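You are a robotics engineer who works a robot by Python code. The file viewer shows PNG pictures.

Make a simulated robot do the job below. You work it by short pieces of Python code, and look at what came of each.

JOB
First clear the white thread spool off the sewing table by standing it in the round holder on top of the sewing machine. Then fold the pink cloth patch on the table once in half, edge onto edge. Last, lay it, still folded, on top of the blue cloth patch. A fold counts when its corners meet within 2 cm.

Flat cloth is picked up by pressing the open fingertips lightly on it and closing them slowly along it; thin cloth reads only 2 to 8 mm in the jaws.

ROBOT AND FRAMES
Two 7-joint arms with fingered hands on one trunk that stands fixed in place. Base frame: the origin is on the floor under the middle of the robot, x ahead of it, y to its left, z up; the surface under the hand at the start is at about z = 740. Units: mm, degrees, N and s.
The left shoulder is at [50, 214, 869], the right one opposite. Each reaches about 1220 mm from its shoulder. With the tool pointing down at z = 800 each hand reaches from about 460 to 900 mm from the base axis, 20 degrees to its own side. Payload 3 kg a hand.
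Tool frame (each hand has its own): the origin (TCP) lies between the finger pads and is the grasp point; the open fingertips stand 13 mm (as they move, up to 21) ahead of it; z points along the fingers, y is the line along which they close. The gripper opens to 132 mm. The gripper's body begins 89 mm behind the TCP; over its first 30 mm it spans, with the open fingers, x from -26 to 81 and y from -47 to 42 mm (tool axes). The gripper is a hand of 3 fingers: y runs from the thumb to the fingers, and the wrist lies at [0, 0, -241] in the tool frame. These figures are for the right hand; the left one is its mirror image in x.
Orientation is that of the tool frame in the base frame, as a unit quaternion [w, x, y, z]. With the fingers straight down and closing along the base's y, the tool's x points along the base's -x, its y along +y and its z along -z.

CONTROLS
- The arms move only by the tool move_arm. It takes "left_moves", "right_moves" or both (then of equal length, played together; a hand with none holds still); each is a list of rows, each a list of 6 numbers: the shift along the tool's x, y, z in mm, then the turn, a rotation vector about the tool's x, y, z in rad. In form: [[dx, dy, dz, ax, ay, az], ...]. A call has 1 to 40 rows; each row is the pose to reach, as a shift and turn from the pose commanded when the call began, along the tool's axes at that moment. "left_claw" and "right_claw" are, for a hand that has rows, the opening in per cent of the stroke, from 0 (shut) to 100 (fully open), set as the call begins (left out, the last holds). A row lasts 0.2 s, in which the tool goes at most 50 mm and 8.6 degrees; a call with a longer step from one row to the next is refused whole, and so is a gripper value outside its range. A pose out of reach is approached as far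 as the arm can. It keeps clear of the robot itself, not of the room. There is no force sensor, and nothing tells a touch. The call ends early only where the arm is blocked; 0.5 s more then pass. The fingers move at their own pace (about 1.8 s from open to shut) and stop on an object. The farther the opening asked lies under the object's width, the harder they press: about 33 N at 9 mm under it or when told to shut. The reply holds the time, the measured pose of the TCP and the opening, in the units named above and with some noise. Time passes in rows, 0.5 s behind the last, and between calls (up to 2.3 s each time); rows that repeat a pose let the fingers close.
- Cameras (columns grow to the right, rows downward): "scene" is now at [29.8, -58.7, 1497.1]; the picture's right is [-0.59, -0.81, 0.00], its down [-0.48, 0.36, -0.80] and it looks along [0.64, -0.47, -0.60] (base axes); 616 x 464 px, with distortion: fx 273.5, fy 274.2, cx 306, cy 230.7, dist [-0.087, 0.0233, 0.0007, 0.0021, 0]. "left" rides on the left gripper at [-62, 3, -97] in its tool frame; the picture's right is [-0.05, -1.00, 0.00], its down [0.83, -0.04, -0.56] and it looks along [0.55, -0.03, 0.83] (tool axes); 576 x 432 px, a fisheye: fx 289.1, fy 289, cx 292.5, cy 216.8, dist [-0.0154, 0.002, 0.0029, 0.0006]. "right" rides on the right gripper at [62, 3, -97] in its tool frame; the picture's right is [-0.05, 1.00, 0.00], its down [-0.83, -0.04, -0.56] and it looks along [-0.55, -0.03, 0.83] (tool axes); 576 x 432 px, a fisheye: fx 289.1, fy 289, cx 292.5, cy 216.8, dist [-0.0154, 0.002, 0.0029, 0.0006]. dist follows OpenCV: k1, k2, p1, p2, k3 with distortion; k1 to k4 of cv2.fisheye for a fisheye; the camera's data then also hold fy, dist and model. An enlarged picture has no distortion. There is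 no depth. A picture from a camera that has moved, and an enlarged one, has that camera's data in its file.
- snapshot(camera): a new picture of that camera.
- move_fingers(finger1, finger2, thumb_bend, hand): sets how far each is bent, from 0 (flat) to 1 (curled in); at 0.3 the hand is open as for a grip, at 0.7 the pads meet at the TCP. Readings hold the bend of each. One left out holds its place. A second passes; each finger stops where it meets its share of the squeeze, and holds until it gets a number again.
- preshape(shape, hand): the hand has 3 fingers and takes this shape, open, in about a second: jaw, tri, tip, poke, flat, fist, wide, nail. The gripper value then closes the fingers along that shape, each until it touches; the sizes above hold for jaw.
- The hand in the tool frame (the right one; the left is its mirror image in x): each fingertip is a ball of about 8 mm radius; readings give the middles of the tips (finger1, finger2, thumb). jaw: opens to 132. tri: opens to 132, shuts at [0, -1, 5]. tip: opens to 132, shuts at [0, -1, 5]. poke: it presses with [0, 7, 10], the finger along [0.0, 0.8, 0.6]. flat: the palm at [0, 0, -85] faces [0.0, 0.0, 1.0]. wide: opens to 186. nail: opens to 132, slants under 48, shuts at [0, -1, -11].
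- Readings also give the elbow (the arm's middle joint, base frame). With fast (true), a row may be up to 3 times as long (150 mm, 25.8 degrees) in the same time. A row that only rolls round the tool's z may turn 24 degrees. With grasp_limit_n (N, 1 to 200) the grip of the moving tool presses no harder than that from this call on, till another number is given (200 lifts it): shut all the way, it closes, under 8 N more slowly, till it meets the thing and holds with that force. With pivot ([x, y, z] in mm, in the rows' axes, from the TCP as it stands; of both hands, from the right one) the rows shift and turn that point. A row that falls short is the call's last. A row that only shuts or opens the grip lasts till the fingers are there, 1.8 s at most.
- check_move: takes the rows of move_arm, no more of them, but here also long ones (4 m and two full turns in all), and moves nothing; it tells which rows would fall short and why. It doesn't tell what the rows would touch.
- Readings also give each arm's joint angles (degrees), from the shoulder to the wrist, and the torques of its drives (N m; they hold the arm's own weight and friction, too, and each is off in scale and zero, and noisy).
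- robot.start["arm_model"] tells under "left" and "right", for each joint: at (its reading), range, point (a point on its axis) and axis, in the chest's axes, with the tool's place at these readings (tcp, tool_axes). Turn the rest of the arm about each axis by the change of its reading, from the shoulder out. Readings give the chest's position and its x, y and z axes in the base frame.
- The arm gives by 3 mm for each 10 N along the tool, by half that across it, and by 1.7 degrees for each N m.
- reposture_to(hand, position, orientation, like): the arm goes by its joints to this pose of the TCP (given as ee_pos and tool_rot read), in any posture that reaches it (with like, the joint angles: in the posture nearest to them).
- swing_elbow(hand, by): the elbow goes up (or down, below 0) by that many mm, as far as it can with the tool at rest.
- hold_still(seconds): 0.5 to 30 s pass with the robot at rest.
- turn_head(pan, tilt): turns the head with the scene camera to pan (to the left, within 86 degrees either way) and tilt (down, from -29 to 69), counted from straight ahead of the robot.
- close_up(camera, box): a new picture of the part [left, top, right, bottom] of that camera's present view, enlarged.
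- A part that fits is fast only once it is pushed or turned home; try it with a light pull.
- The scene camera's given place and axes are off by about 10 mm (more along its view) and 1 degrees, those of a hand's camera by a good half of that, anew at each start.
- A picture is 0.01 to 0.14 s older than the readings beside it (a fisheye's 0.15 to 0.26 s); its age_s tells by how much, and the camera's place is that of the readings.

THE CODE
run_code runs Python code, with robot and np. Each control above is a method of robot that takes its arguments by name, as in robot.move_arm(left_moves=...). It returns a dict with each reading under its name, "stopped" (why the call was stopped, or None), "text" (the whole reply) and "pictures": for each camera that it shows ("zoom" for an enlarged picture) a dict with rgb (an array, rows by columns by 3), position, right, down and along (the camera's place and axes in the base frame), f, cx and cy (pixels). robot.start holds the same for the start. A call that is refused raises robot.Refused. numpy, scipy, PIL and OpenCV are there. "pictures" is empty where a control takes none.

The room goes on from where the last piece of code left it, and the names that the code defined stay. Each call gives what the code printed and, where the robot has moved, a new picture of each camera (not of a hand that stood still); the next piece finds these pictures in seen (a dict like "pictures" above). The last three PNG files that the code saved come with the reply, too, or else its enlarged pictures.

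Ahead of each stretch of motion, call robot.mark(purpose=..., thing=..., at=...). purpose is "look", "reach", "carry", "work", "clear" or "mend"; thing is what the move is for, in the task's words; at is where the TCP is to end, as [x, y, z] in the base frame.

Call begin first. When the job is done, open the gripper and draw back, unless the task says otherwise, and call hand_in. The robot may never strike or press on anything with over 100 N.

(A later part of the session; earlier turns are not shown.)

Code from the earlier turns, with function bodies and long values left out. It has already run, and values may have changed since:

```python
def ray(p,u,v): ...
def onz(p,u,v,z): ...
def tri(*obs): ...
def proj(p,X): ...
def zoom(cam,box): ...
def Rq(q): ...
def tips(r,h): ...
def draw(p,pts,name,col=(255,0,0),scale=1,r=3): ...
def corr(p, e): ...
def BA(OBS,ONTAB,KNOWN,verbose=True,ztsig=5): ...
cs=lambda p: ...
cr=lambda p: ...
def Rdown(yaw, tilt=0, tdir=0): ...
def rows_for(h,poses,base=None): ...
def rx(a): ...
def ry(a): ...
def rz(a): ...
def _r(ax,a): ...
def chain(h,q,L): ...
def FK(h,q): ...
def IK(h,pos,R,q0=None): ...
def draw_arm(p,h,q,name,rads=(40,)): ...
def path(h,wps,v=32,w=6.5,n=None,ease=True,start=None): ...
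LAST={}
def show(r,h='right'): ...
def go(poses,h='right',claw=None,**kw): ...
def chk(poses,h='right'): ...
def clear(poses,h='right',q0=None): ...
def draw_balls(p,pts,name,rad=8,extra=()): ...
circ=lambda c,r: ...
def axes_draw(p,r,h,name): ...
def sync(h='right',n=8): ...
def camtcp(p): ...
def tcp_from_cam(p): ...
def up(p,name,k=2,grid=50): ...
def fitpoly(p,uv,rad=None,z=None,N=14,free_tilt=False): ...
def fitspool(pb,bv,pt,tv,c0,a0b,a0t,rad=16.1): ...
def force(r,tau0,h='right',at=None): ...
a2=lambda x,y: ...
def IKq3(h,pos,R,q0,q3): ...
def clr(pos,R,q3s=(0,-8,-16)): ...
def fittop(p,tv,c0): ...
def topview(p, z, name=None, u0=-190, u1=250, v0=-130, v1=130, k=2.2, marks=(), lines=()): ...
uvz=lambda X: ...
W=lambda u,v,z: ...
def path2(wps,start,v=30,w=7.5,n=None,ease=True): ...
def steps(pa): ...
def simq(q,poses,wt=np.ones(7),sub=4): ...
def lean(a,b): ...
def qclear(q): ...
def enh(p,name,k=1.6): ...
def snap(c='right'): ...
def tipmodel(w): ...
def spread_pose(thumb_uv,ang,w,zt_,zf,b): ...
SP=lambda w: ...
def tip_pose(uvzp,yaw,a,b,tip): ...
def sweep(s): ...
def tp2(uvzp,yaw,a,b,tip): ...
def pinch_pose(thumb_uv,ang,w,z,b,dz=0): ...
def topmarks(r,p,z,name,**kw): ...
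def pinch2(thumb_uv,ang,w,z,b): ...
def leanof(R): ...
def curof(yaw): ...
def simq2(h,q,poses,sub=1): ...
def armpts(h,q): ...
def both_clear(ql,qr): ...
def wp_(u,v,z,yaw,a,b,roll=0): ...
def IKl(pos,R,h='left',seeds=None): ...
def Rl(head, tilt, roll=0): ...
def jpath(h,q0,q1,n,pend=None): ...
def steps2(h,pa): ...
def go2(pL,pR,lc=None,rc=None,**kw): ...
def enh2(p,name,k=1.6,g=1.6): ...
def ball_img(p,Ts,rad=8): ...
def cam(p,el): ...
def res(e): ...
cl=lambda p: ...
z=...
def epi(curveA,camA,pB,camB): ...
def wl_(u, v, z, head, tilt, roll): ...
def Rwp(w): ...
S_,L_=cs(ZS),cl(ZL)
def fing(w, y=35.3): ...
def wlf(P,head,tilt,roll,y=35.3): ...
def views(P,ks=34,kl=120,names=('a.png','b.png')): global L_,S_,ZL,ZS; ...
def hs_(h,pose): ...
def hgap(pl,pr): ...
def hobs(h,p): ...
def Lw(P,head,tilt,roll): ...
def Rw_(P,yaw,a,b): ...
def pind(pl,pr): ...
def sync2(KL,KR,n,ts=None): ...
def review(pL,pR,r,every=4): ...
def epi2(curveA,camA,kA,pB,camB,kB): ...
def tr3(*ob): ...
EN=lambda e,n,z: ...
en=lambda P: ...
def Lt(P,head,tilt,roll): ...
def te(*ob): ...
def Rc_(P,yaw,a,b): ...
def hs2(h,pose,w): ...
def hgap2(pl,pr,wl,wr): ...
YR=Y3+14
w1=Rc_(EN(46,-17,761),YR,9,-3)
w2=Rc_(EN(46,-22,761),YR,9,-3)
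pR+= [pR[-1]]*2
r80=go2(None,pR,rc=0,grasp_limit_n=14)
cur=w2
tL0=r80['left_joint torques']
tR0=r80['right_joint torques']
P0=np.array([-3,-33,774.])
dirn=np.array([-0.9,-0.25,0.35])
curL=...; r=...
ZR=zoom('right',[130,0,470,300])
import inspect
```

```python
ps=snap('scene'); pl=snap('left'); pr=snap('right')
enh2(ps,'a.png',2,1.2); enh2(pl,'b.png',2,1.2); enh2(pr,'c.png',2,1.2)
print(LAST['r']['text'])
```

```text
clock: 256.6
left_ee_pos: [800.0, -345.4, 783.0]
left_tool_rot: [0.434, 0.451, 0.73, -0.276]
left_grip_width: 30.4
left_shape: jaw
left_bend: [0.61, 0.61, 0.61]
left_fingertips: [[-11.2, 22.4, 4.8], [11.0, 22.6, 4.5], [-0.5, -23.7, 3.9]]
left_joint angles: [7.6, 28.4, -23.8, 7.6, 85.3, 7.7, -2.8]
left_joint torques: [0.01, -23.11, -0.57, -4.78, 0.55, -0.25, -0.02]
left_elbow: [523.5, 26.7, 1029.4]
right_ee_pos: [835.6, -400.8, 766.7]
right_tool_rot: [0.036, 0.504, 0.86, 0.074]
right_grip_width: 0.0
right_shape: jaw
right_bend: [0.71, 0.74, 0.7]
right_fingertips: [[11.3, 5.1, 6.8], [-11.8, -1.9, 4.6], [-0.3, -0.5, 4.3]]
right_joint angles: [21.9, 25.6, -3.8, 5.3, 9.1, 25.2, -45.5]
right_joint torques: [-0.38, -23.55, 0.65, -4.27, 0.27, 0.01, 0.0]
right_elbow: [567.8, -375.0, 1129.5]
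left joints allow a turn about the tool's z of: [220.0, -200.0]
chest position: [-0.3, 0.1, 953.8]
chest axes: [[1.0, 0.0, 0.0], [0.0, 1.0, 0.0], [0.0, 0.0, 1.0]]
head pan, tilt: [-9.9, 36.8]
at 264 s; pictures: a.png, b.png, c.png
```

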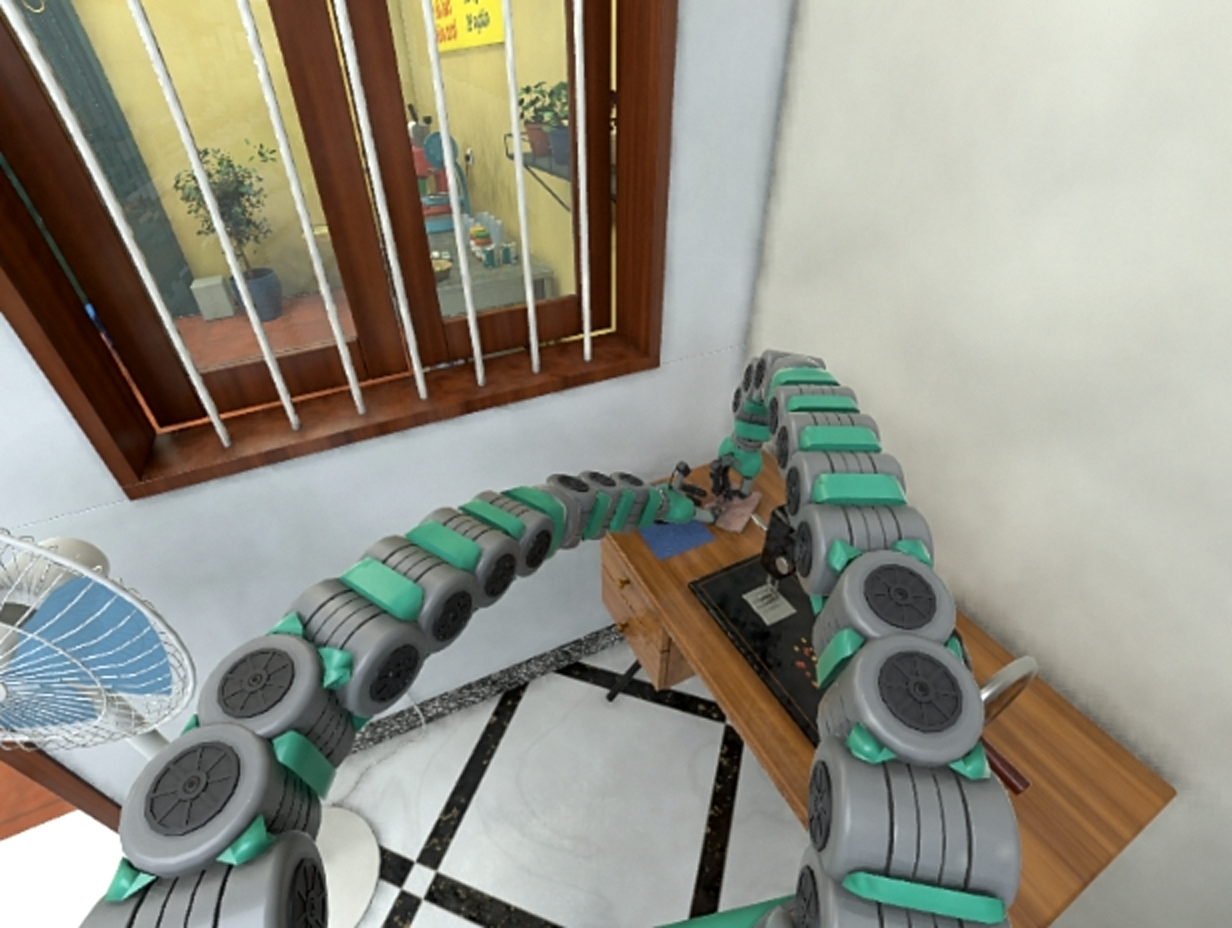

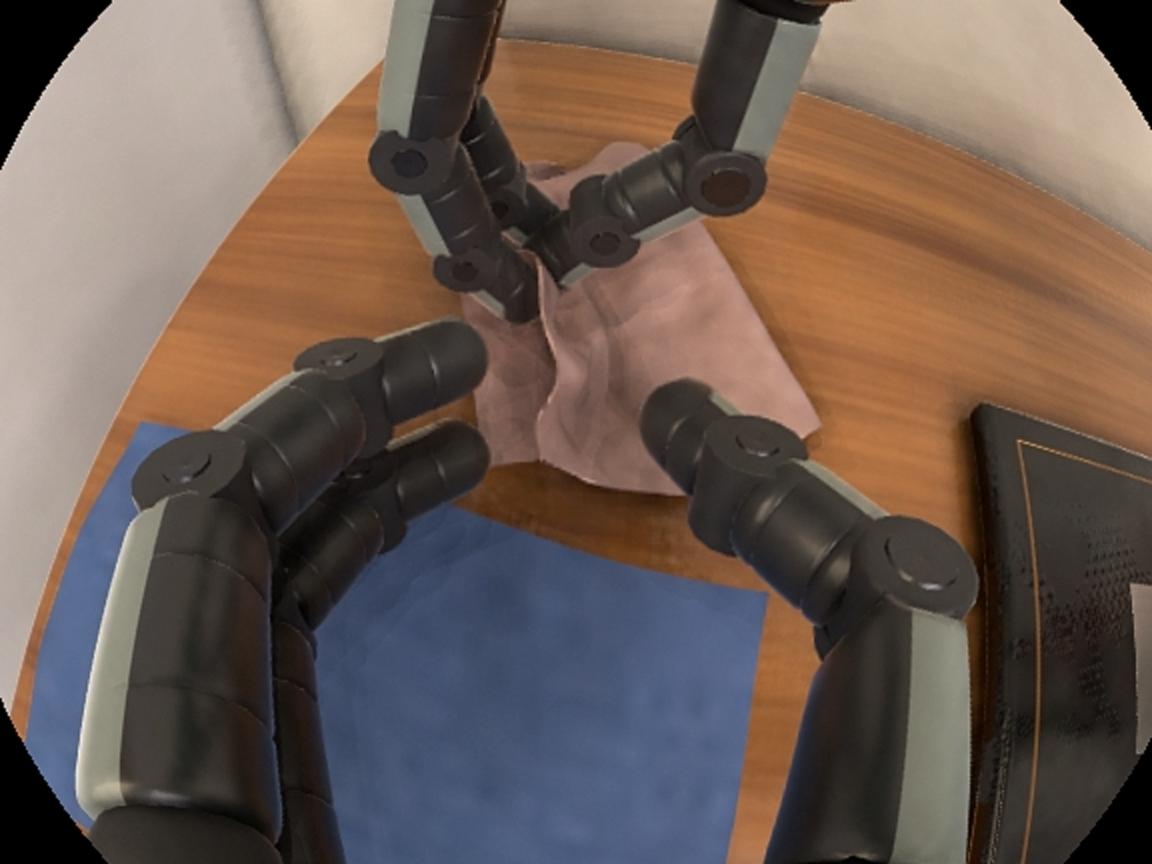

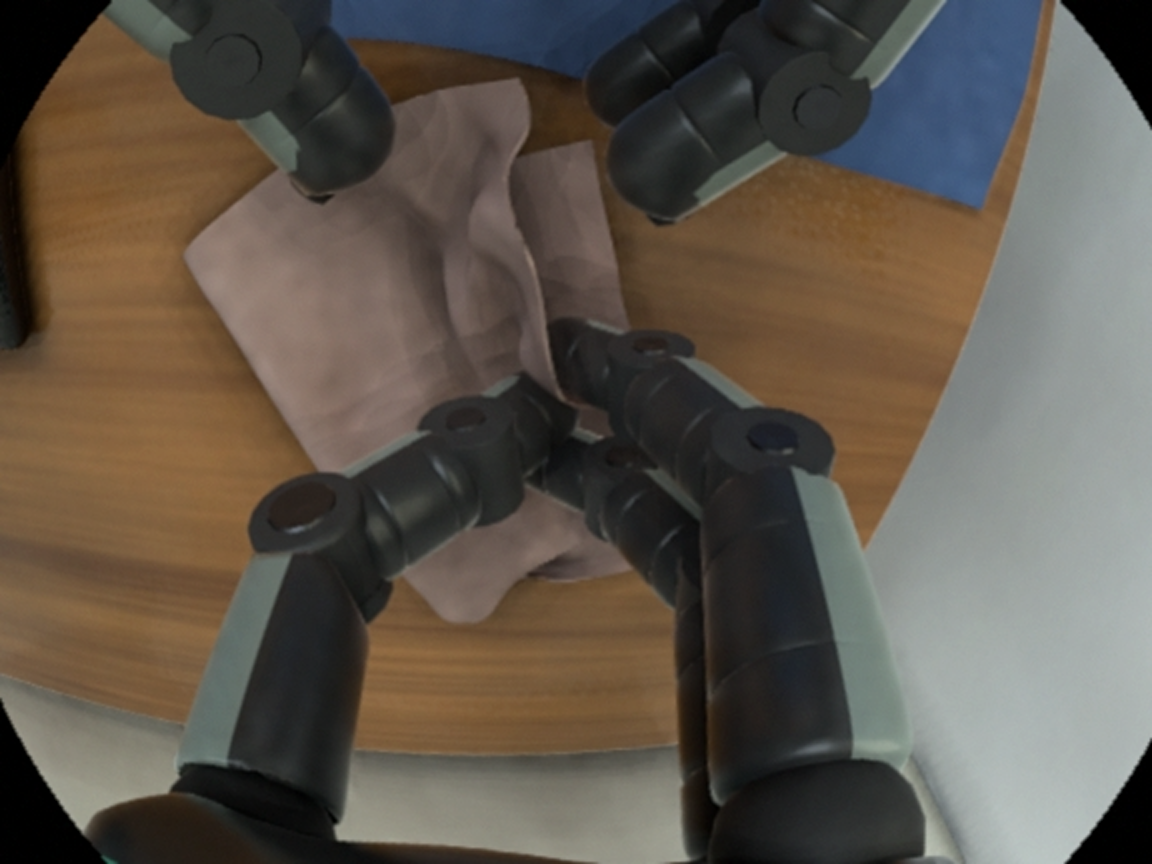

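```python
r=LAST['r']
print(robot.start['arm_model']['right'])
for a in (9,12,15):
    wps=[Rc_(EN(52,-27,778),YR,a,-3),Rc_(EN(72,-25,780),YR,a,-3),Rc_(EN(70,-16,756),YR,a,-3)]
    pa=path2(wps,cur,v=10)
    Q=simq2('right',np.array(r['right_joint angles']),pa)
    print(a,len(pa),robot.check_move(right_moves=rows_for('right',pa))['text'].split('\n')[0])
    for q in (Q[len(Q)//2],Q[-1]): print('  ',both_clear(np.array(r['left_joint angles']),q))
```

```text
{'at': [30.66, -1.06, 0.54, 18.35, -1.15, 36.59, -74.72], 'range': [[-141.0, 141.0], [-24.0, 37.0], [-36.0, 36.0], [-17.0, 37.0], [-164.0, 164.0], [-39.0, 39.0], [-172.0, 172.0]], 'point': [[50.0, -213.7, -85.0], [46.4, -211.6, 151.5], [38.8, -207.9, 302.7], [137.1, -271.7, 561.4], [198.2, -308.4, 587.0], [351.9, -400.7, 526.4], [351.9, -400.7, 466.4]], 'axis': [[0.0, 0.0, -1.0], [1.5299, 2.5806, 0.0], [1.7177, -1.0184, 0.1107], [2.036, 3.4423, 0.075], [0.8068, -0.4845, 0.3381], [1.5447, 2.5718, -0.0001], [0.0, -0.0001, -1.0]], 'slides': [False, False, False, False, False, False, False], 'tcp': [351.9, -400.8, 285.0], 'tool_axes': [[-0.6912, 0.7227, -0.0001], [0.7227, 0.6912, 0.0], [0.0, -0.0001, -1.0]]}
9 9 every row is in reach
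   L [8, 28, -24, 8, 85, 8, -3] mach 182 spool 451 umax -183 vmax -76 zmin 867 | R [22, 27, -3, 2, 8, 28, -46] mach 128 spool 135 umax 72 vmax -49 zmin 964 | LR 271
   L [8, 28, -24, 8, 85, 8, -3] mach 182 spool 451 umax -183 vmax -76 zmin 867 | R [22, 28, -3, 1, 8, 28, -45] mach 104 spool 126 umax 68 vmax -41 zmin 940 | LR 260
12 9 every row is in reach
   L [8, 28, -24, 8, 85, 8, -3] mach 182 spool 451 umax -183 vmax -76 zmin 867 | R [23, 26, -3, 4, 11, 25, -48] mach 146 spool 149 umax 72 vmax -59 zmin 962 | LR 270
   L [8, 28, -24, 8, 85, 8, -3] mach 182 spool 451 umax -183 vmax -76 zmin 867 | R [22, 27, -3, 4, 10, 25, -47] mach 124 spool 139 umax 68 vmax -50 zmin 938 | LR 259
15 9 every row is in reach
   L [8, 28, -24, 8, 85, 8, -3] mach 182 spool 451 umax -183 vmax -76 zmin 867 | R [23, 25, -3, 7, 13, 23, -50] mach 155 spool 161 umax 72 vmax -69 zmin 960 | LR 268
   L [8, 28, -24, 8, 85, 8, -3] mach 182 spool 451 umax -183 vmax -76 zmin 867 | R [23, 26, -3, 6, 13, 23, -49] mach 135 spool 150 umax 68 vmax -60 zmin 936 | LR 257
at 268 s; pictures: scene
```

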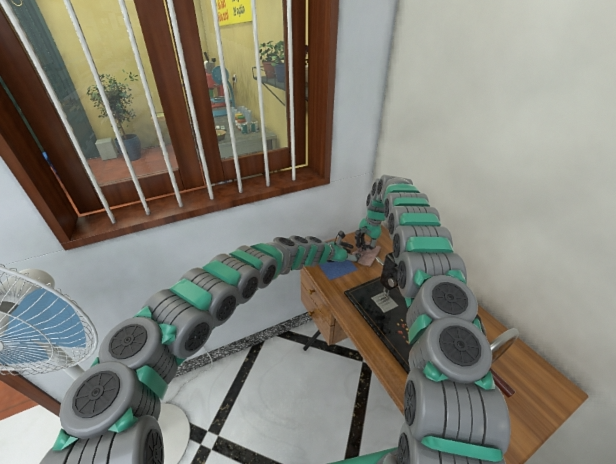

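```python
wps=[Rc_(EN(50,-28,778),YR,10,-3),Rc_(EN(70,-27,781),YR,11,-3)]
pa=path2(wps,cur,v=9)
robot.mark(purpose='work',thing='pink cloth patch',at=list(Rc_(EN(70,-16,755),YR,11,-3)[0].round()))
r82=r=go2(None,pa); cur=wps[-1]
views(EN(55,-35,750),36,140); enh2(snap('right'),'c.png',2,1.3)
```

```text
right t 269.4 uvz [ 58.5 -21.8 784.8] cmd [ 60.1 -22.4 785.9] w 0.0 bend [0.71, 0.74, 0.7] tips [[11.3, 5.1, 6.8], [-11.8, -1.9, 4.6], [-0.6, -1.0, 3.4]] 
  q [22.5, 26.0, -3.0, 3.9, 10.0, 26.2, -47.2] tau [-0.8, -23.54, -0.26, -6.27, 0.34, 0.19, -0.02]
at 272 s; pictures: scene, right, a.png, b.png, c.png
```

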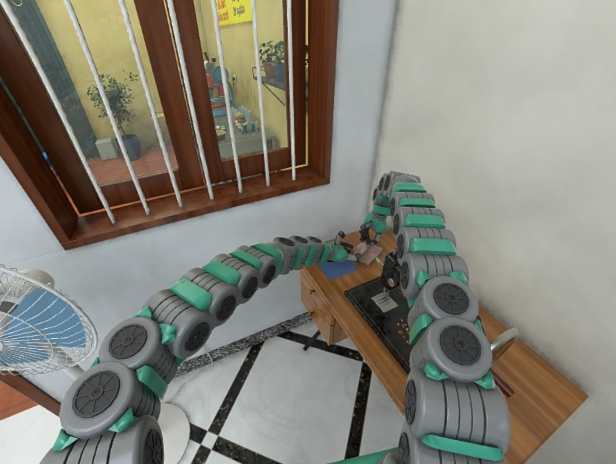

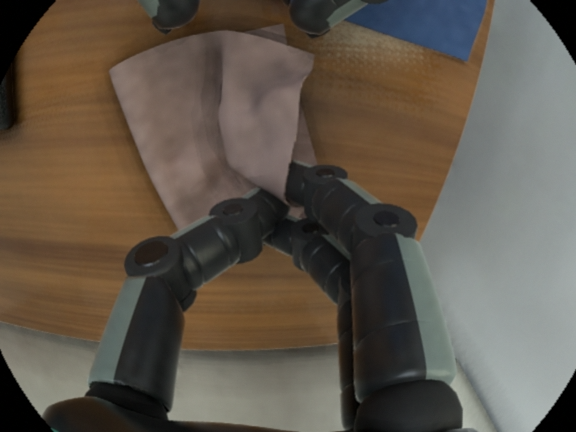

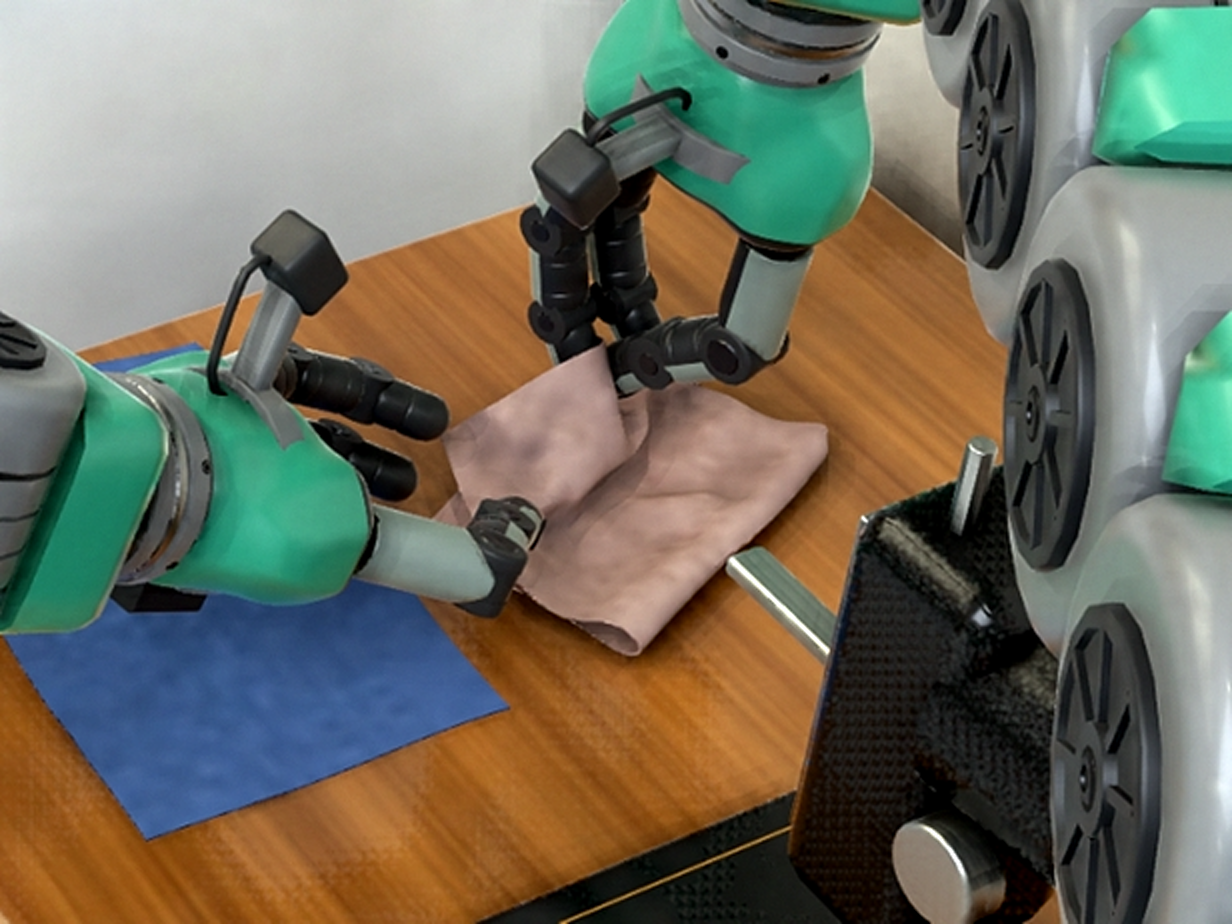

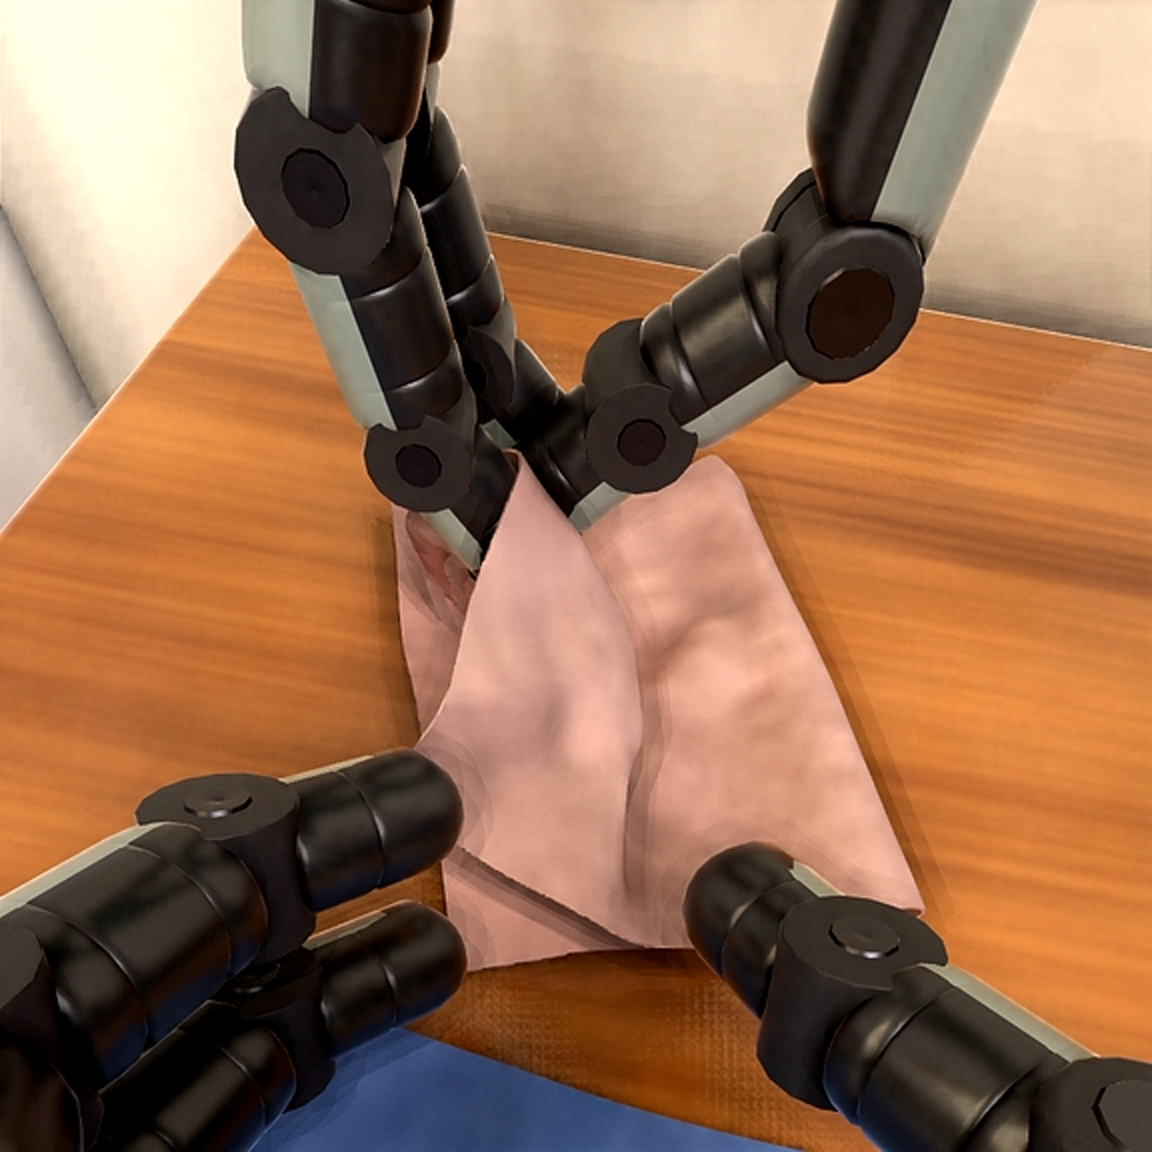

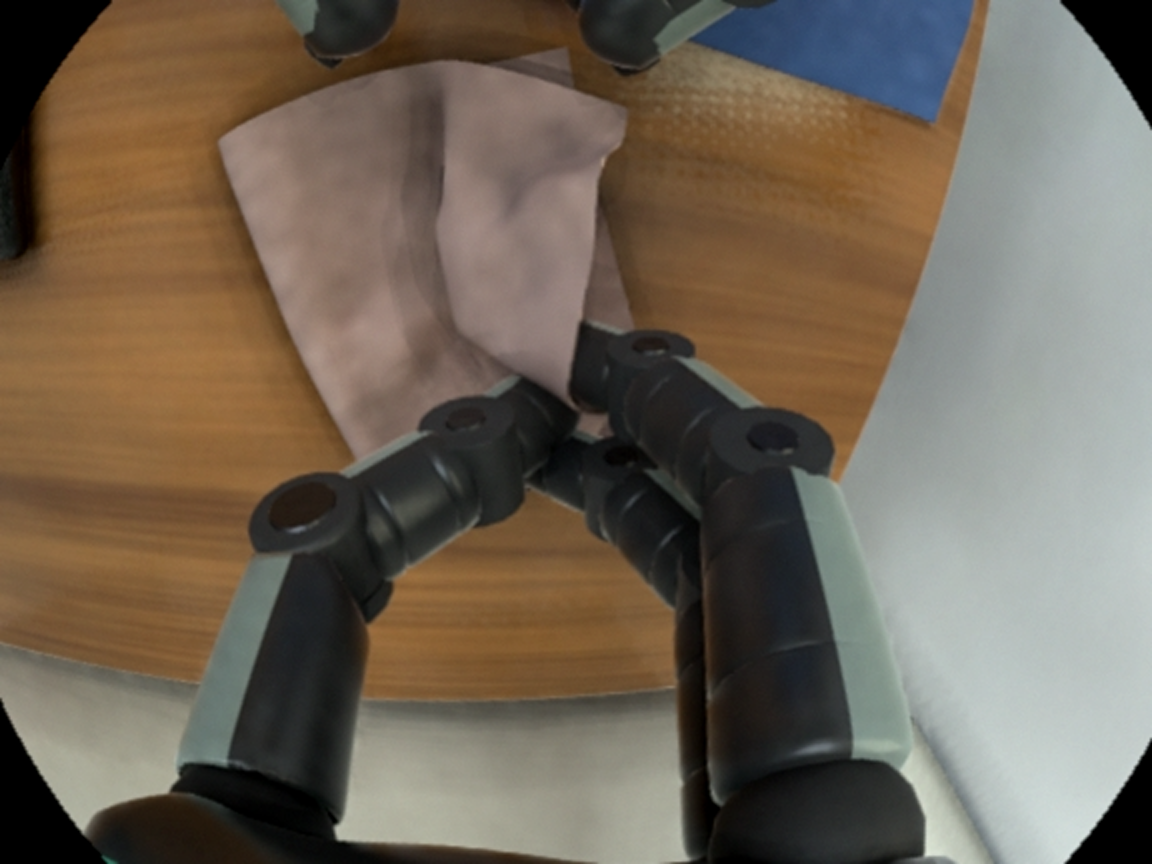

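```python
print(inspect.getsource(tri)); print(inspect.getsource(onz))
R_=cr(seen['right'])
print('p3',te((S_,(221.5,216.5)),(R_,(313,55))))
print('p4',te((L_,(234,485)),(R_,(284,24))), en(uvz(onz(R_,(284,24),741))), en(uvz(onz(L_,(234,485),741))))
print('crease near',te((S_,(318.5,327.5)),(R_,(110,71))),en(uvz(onz(S_,(318.5,327.5),743))))
print('crease far',te((S_,(413,213)),(L_,(364,230))),en(uvz(onz(S_,(413,213),746))))
z=zoom('left',[200,70,320,190]); enh2(z,'b.png',2); L2=cl(z)
z=zoom('right',[240,140,400,280]); enh2(z,'c.png',2,2.0); R2=cr(z)
```

```text
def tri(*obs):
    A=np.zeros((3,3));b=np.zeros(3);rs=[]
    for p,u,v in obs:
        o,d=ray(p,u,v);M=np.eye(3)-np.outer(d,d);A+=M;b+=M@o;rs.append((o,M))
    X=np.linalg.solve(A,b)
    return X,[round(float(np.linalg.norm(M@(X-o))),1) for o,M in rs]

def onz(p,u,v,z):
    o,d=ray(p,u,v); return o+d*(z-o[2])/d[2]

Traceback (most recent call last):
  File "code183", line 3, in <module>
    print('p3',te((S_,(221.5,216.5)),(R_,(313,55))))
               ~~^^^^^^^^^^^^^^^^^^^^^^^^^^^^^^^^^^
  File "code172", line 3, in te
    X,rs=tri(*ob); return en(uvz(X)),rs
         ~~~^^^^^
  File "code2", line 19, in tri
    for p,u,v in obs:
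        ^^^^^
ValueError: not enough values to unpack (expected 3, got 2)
at 272 s; pictures: none, as the robot has not moved
```

```python
R_=cr(seen['right'])
print('p3',te((S_,221.5,216.5),(R_,313,55)))
print('p4',te((L_,234,485),(R_,284,24)), en(uvz(onz(R_,284,24,741))), en(uvz(onz(L_,234,485,741))))
print('crease near',te((S_,318.5,327.5),(R_,110,71)),en(uvz(onz(S_,318.5,327.5,743))))
print('crease far',te((S_,413,213),(L_,364,230)),en(uvz(onz(S_,413,213,746))))
z=zoom('left',[220,90,310,180]); enh2(z,'b.png',2); L2=cl(z)
z=zoom('right',[240,140,400,280]); enh2(z,'c.png',2,2.0); R2=cr(z)
views(EN(100,-15,750),8,60,names=('a.png','d.png'))
```

```text
p3 (array([ 15.5,   6.9, 767.9]), [1.5, 1.5])
p4 (array([ -1.6,   1.6, 737.6]), [1.3, 1.3]) [ -1.    2.2 741. ] [ -3.7   0.4 741. ]
crease near (array([-10.1, -82.6, 743.6]), [1.8, 1.8]) [-11.1 -81.2 743. ]
crease far (array([110.8, -81.8, 756.6]), [0.1, 0.1]) [123.2 -77.5 746. ]
at 278 s; pictures: c.png, a.png, d.png
```

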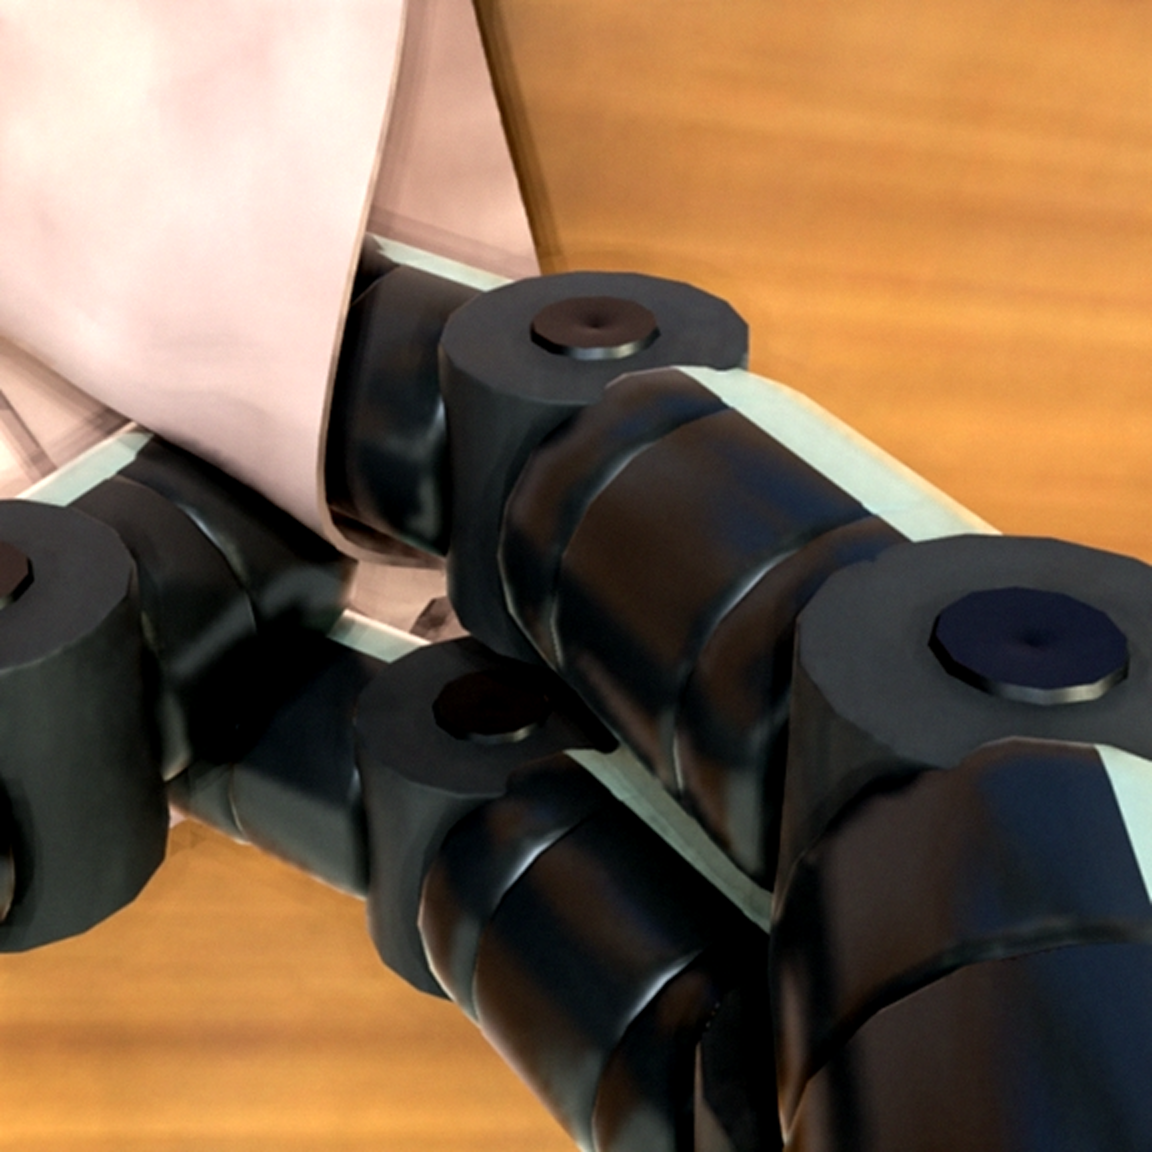

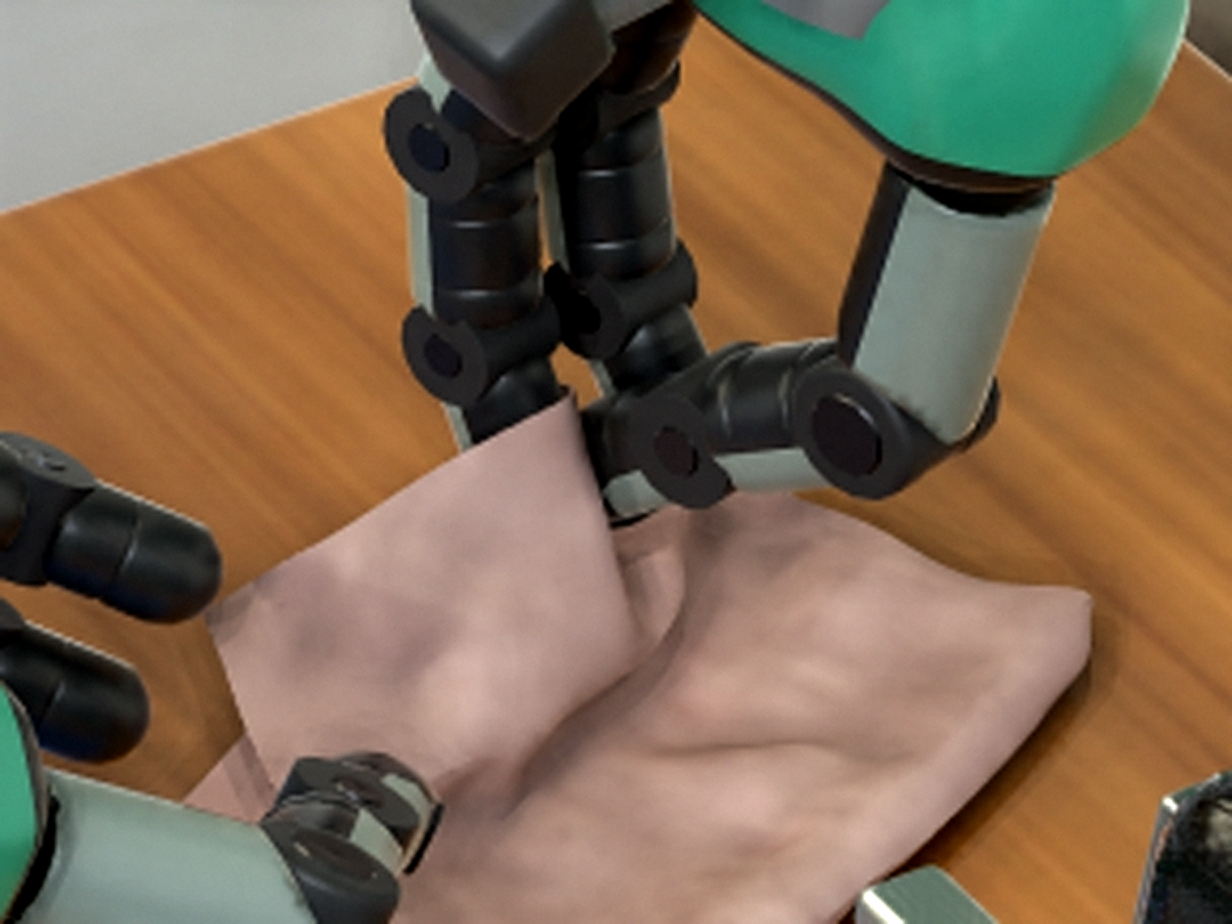

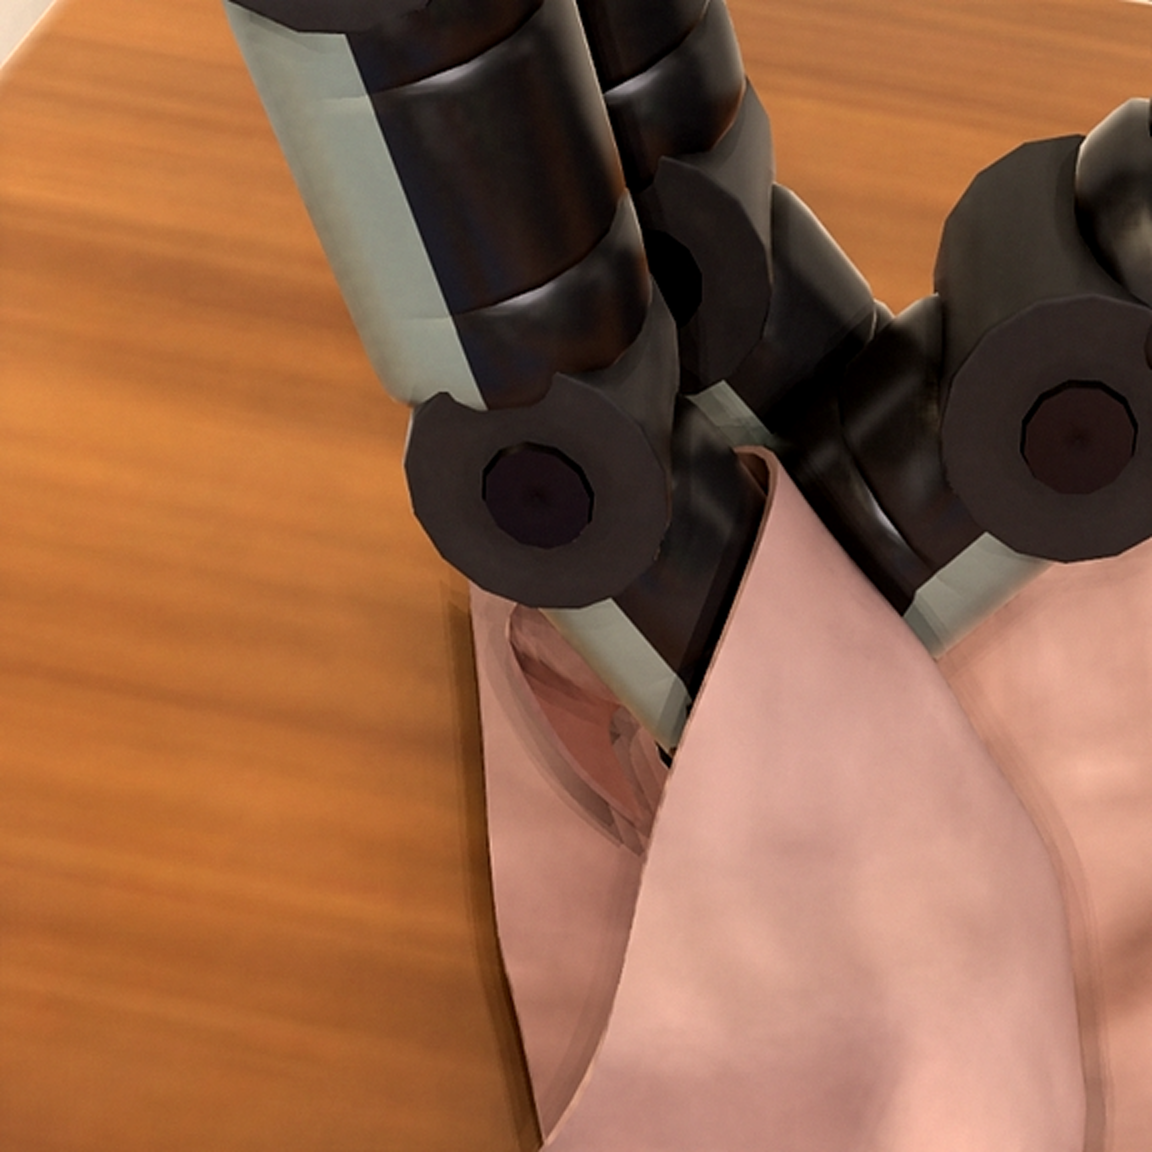

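```python
wps=[Rc_(EN(67,-25,768),YR,11,-3),Rc_(EN(66,-24,758),YR,11,-3)]
pa=path2(wps,cur,v=7)
r83=r=go2(None,pa); cur=wps[-1]
views(EN(55,-35,750),16,130); enh2(snap('right'),'c.png',2,1.3)
```

```text
right t 282.0 uvz [ 55.4 -21.3 761.9] cmd [ 55.2 -21.4 762.9] w 0.0 bend [0.71, 0.74, 0.7] tips [[11.3, 5.1, 6.8], [-11.8, -1.9, 4.6], [-0.6, -1.0, 3.4]] 
  q [22.4, 26.3, -3.2, 4.6, 10.1, 25.0, -47.4] tau [-0.38, -23.35, 0.33, -3.67, 0.36, -0.01, -0.01]
at 285 s; pictures: scene, right, a.png, b.png, c.png
```

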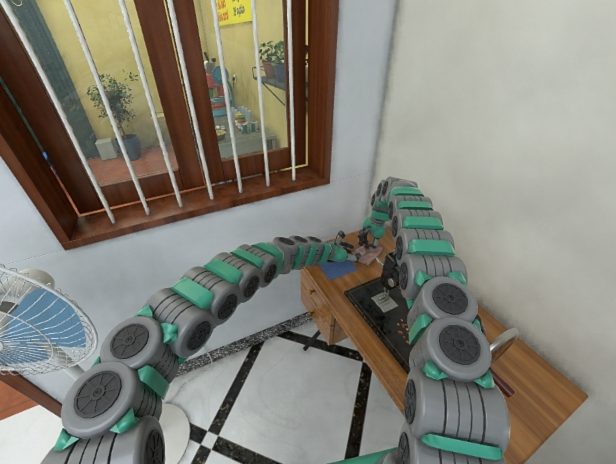

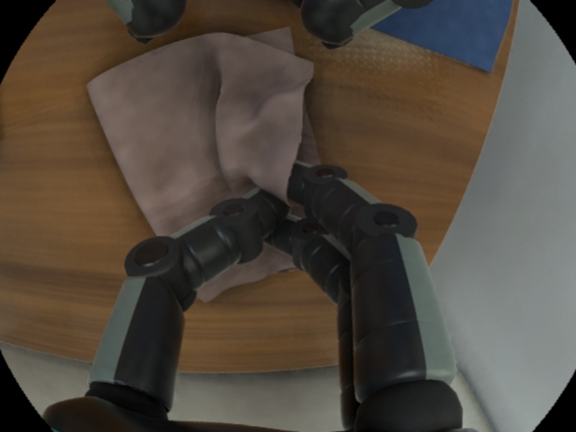

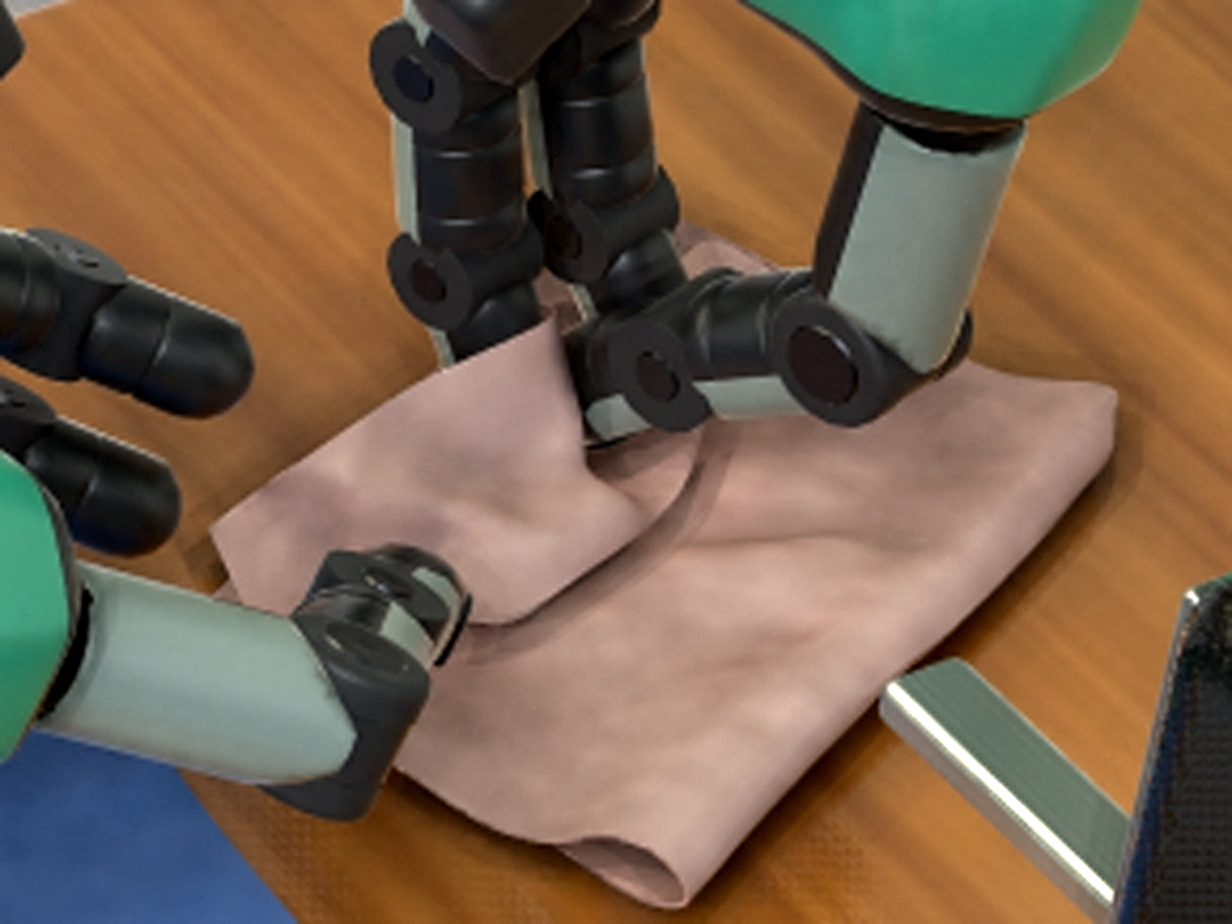

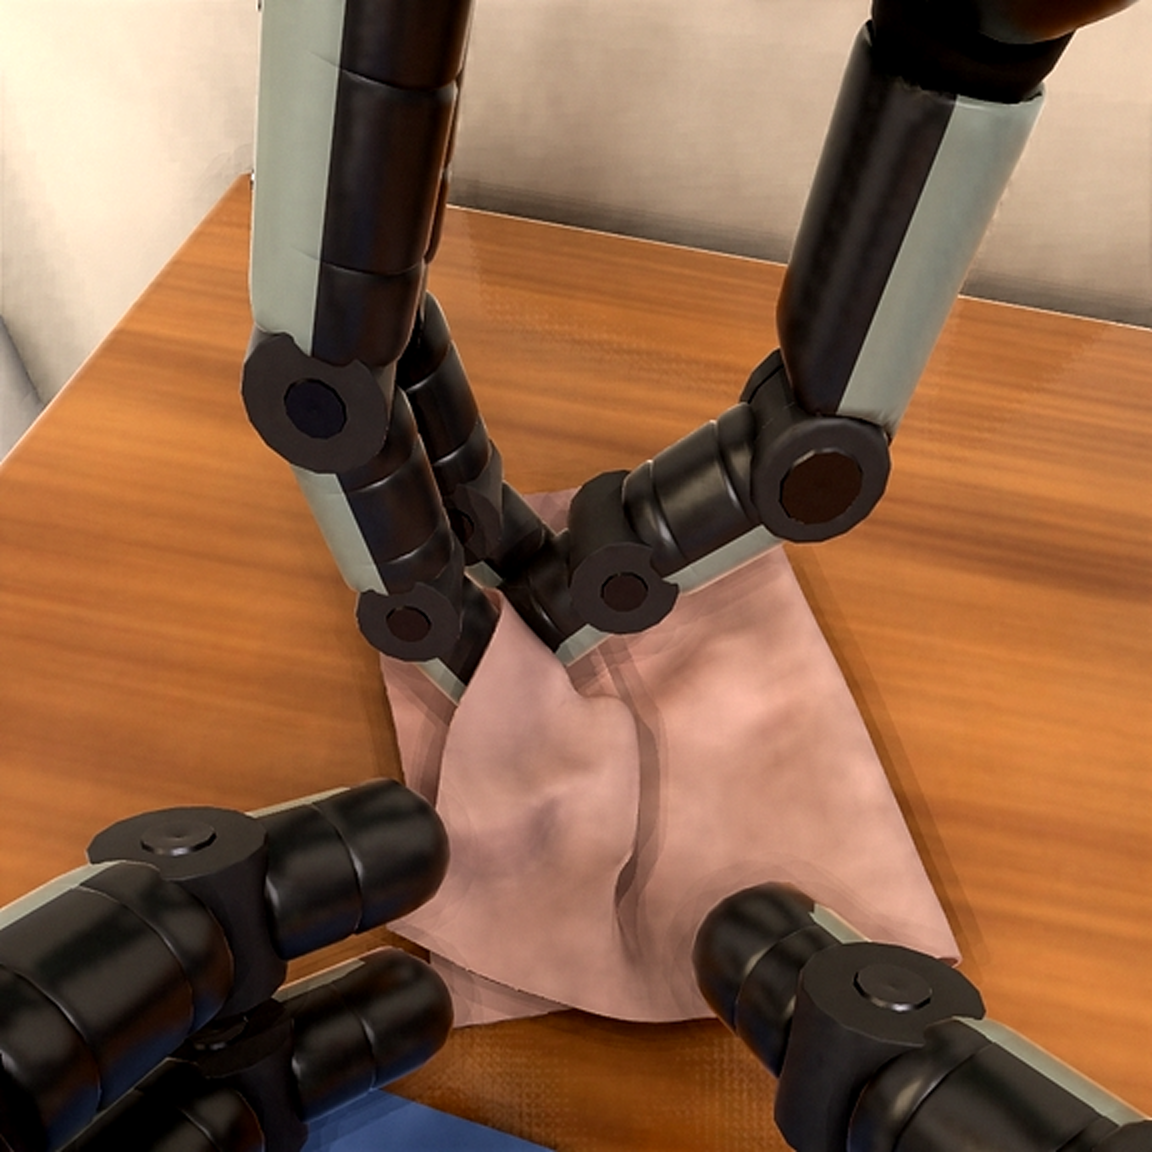

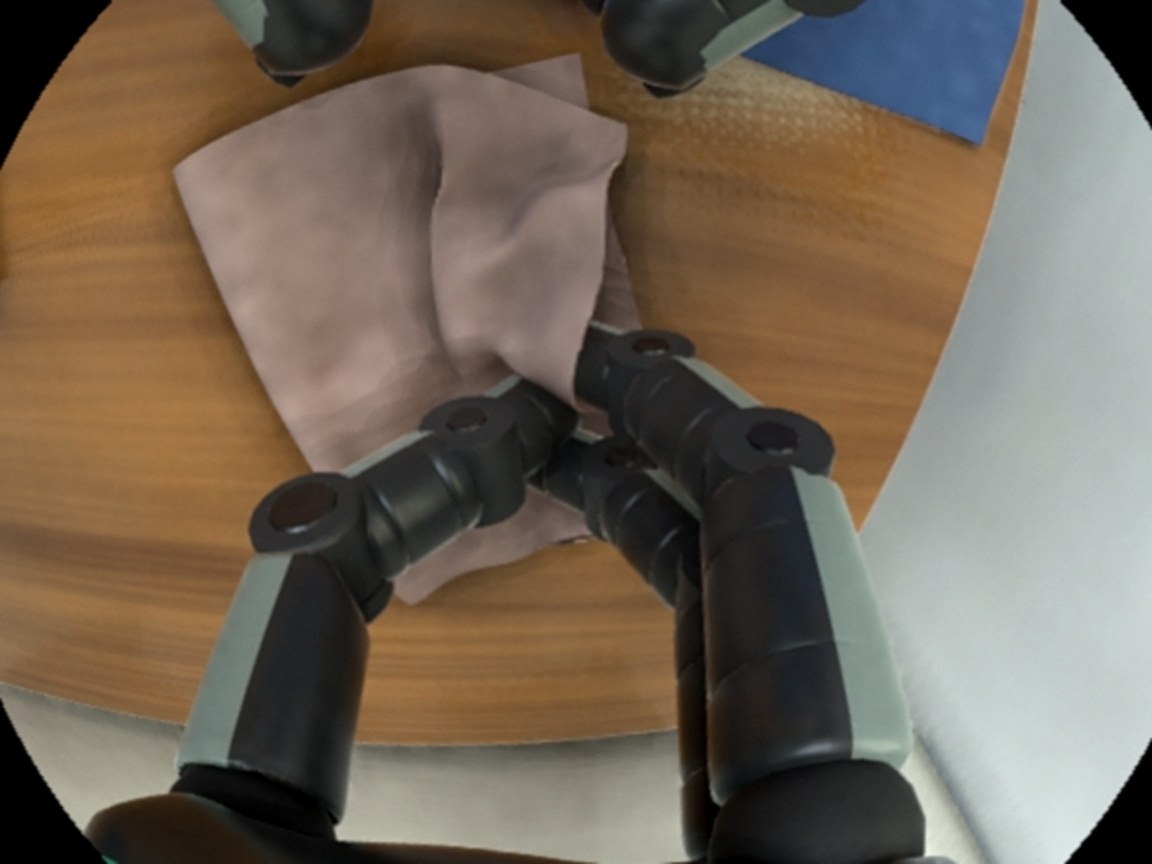

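```python
R_=cr(seen['right'])
print('p3',te((S_,106,263.5),(R_,313,63)))
print('p4',en(uvz(onz(R_,290,27,741))))
print('crease near',te((S_,342,454),(R_,87,86)),en(uvz(onz(S_,342,454,743))))
print('crease far',te((S_,558,200),(R_,206,302)),en(uvz(onz(S_,558,200,746))))
z=zoom('right',[220,200,360,320]); enh2(z,'c.png',2,2.0); R2=cr(z)
views(EN(110,-8,745),7,45,names=('a.png','b.png'))
for P in (EN(122,1,741),EN(122,-20,745),EN(110,-10,750)):
    print(proj(S_,W(*P))*2,proj(L_,W(*P))*2,proj(R2,W(*P))*2)
```

```text
p3 (array([ 15.7,   8.9, 742.8]), [0.8, 0.8])
p4 [ -1.4   2.8 741. ]
crease near (array([-10.1, -83.4, 743.4]), [1.4, 1.4]) [-11.  -82.4 743. ]
crease far (array([120.2, -81. , 748. ]), [1.0, 1.0]) [121.  -80.4 746. ]
[[616.  434.2]] [[499.9 612.4]] [[946.8 506.3]]
[[742.9 469.4]] [[770.  538.6]] [[693.7 628. ]]
[[648.9 456.3]] [[652.  593.2]] [[811.3 514.3]]
at 288 s; pictures: c.png, a.png, b.png
```

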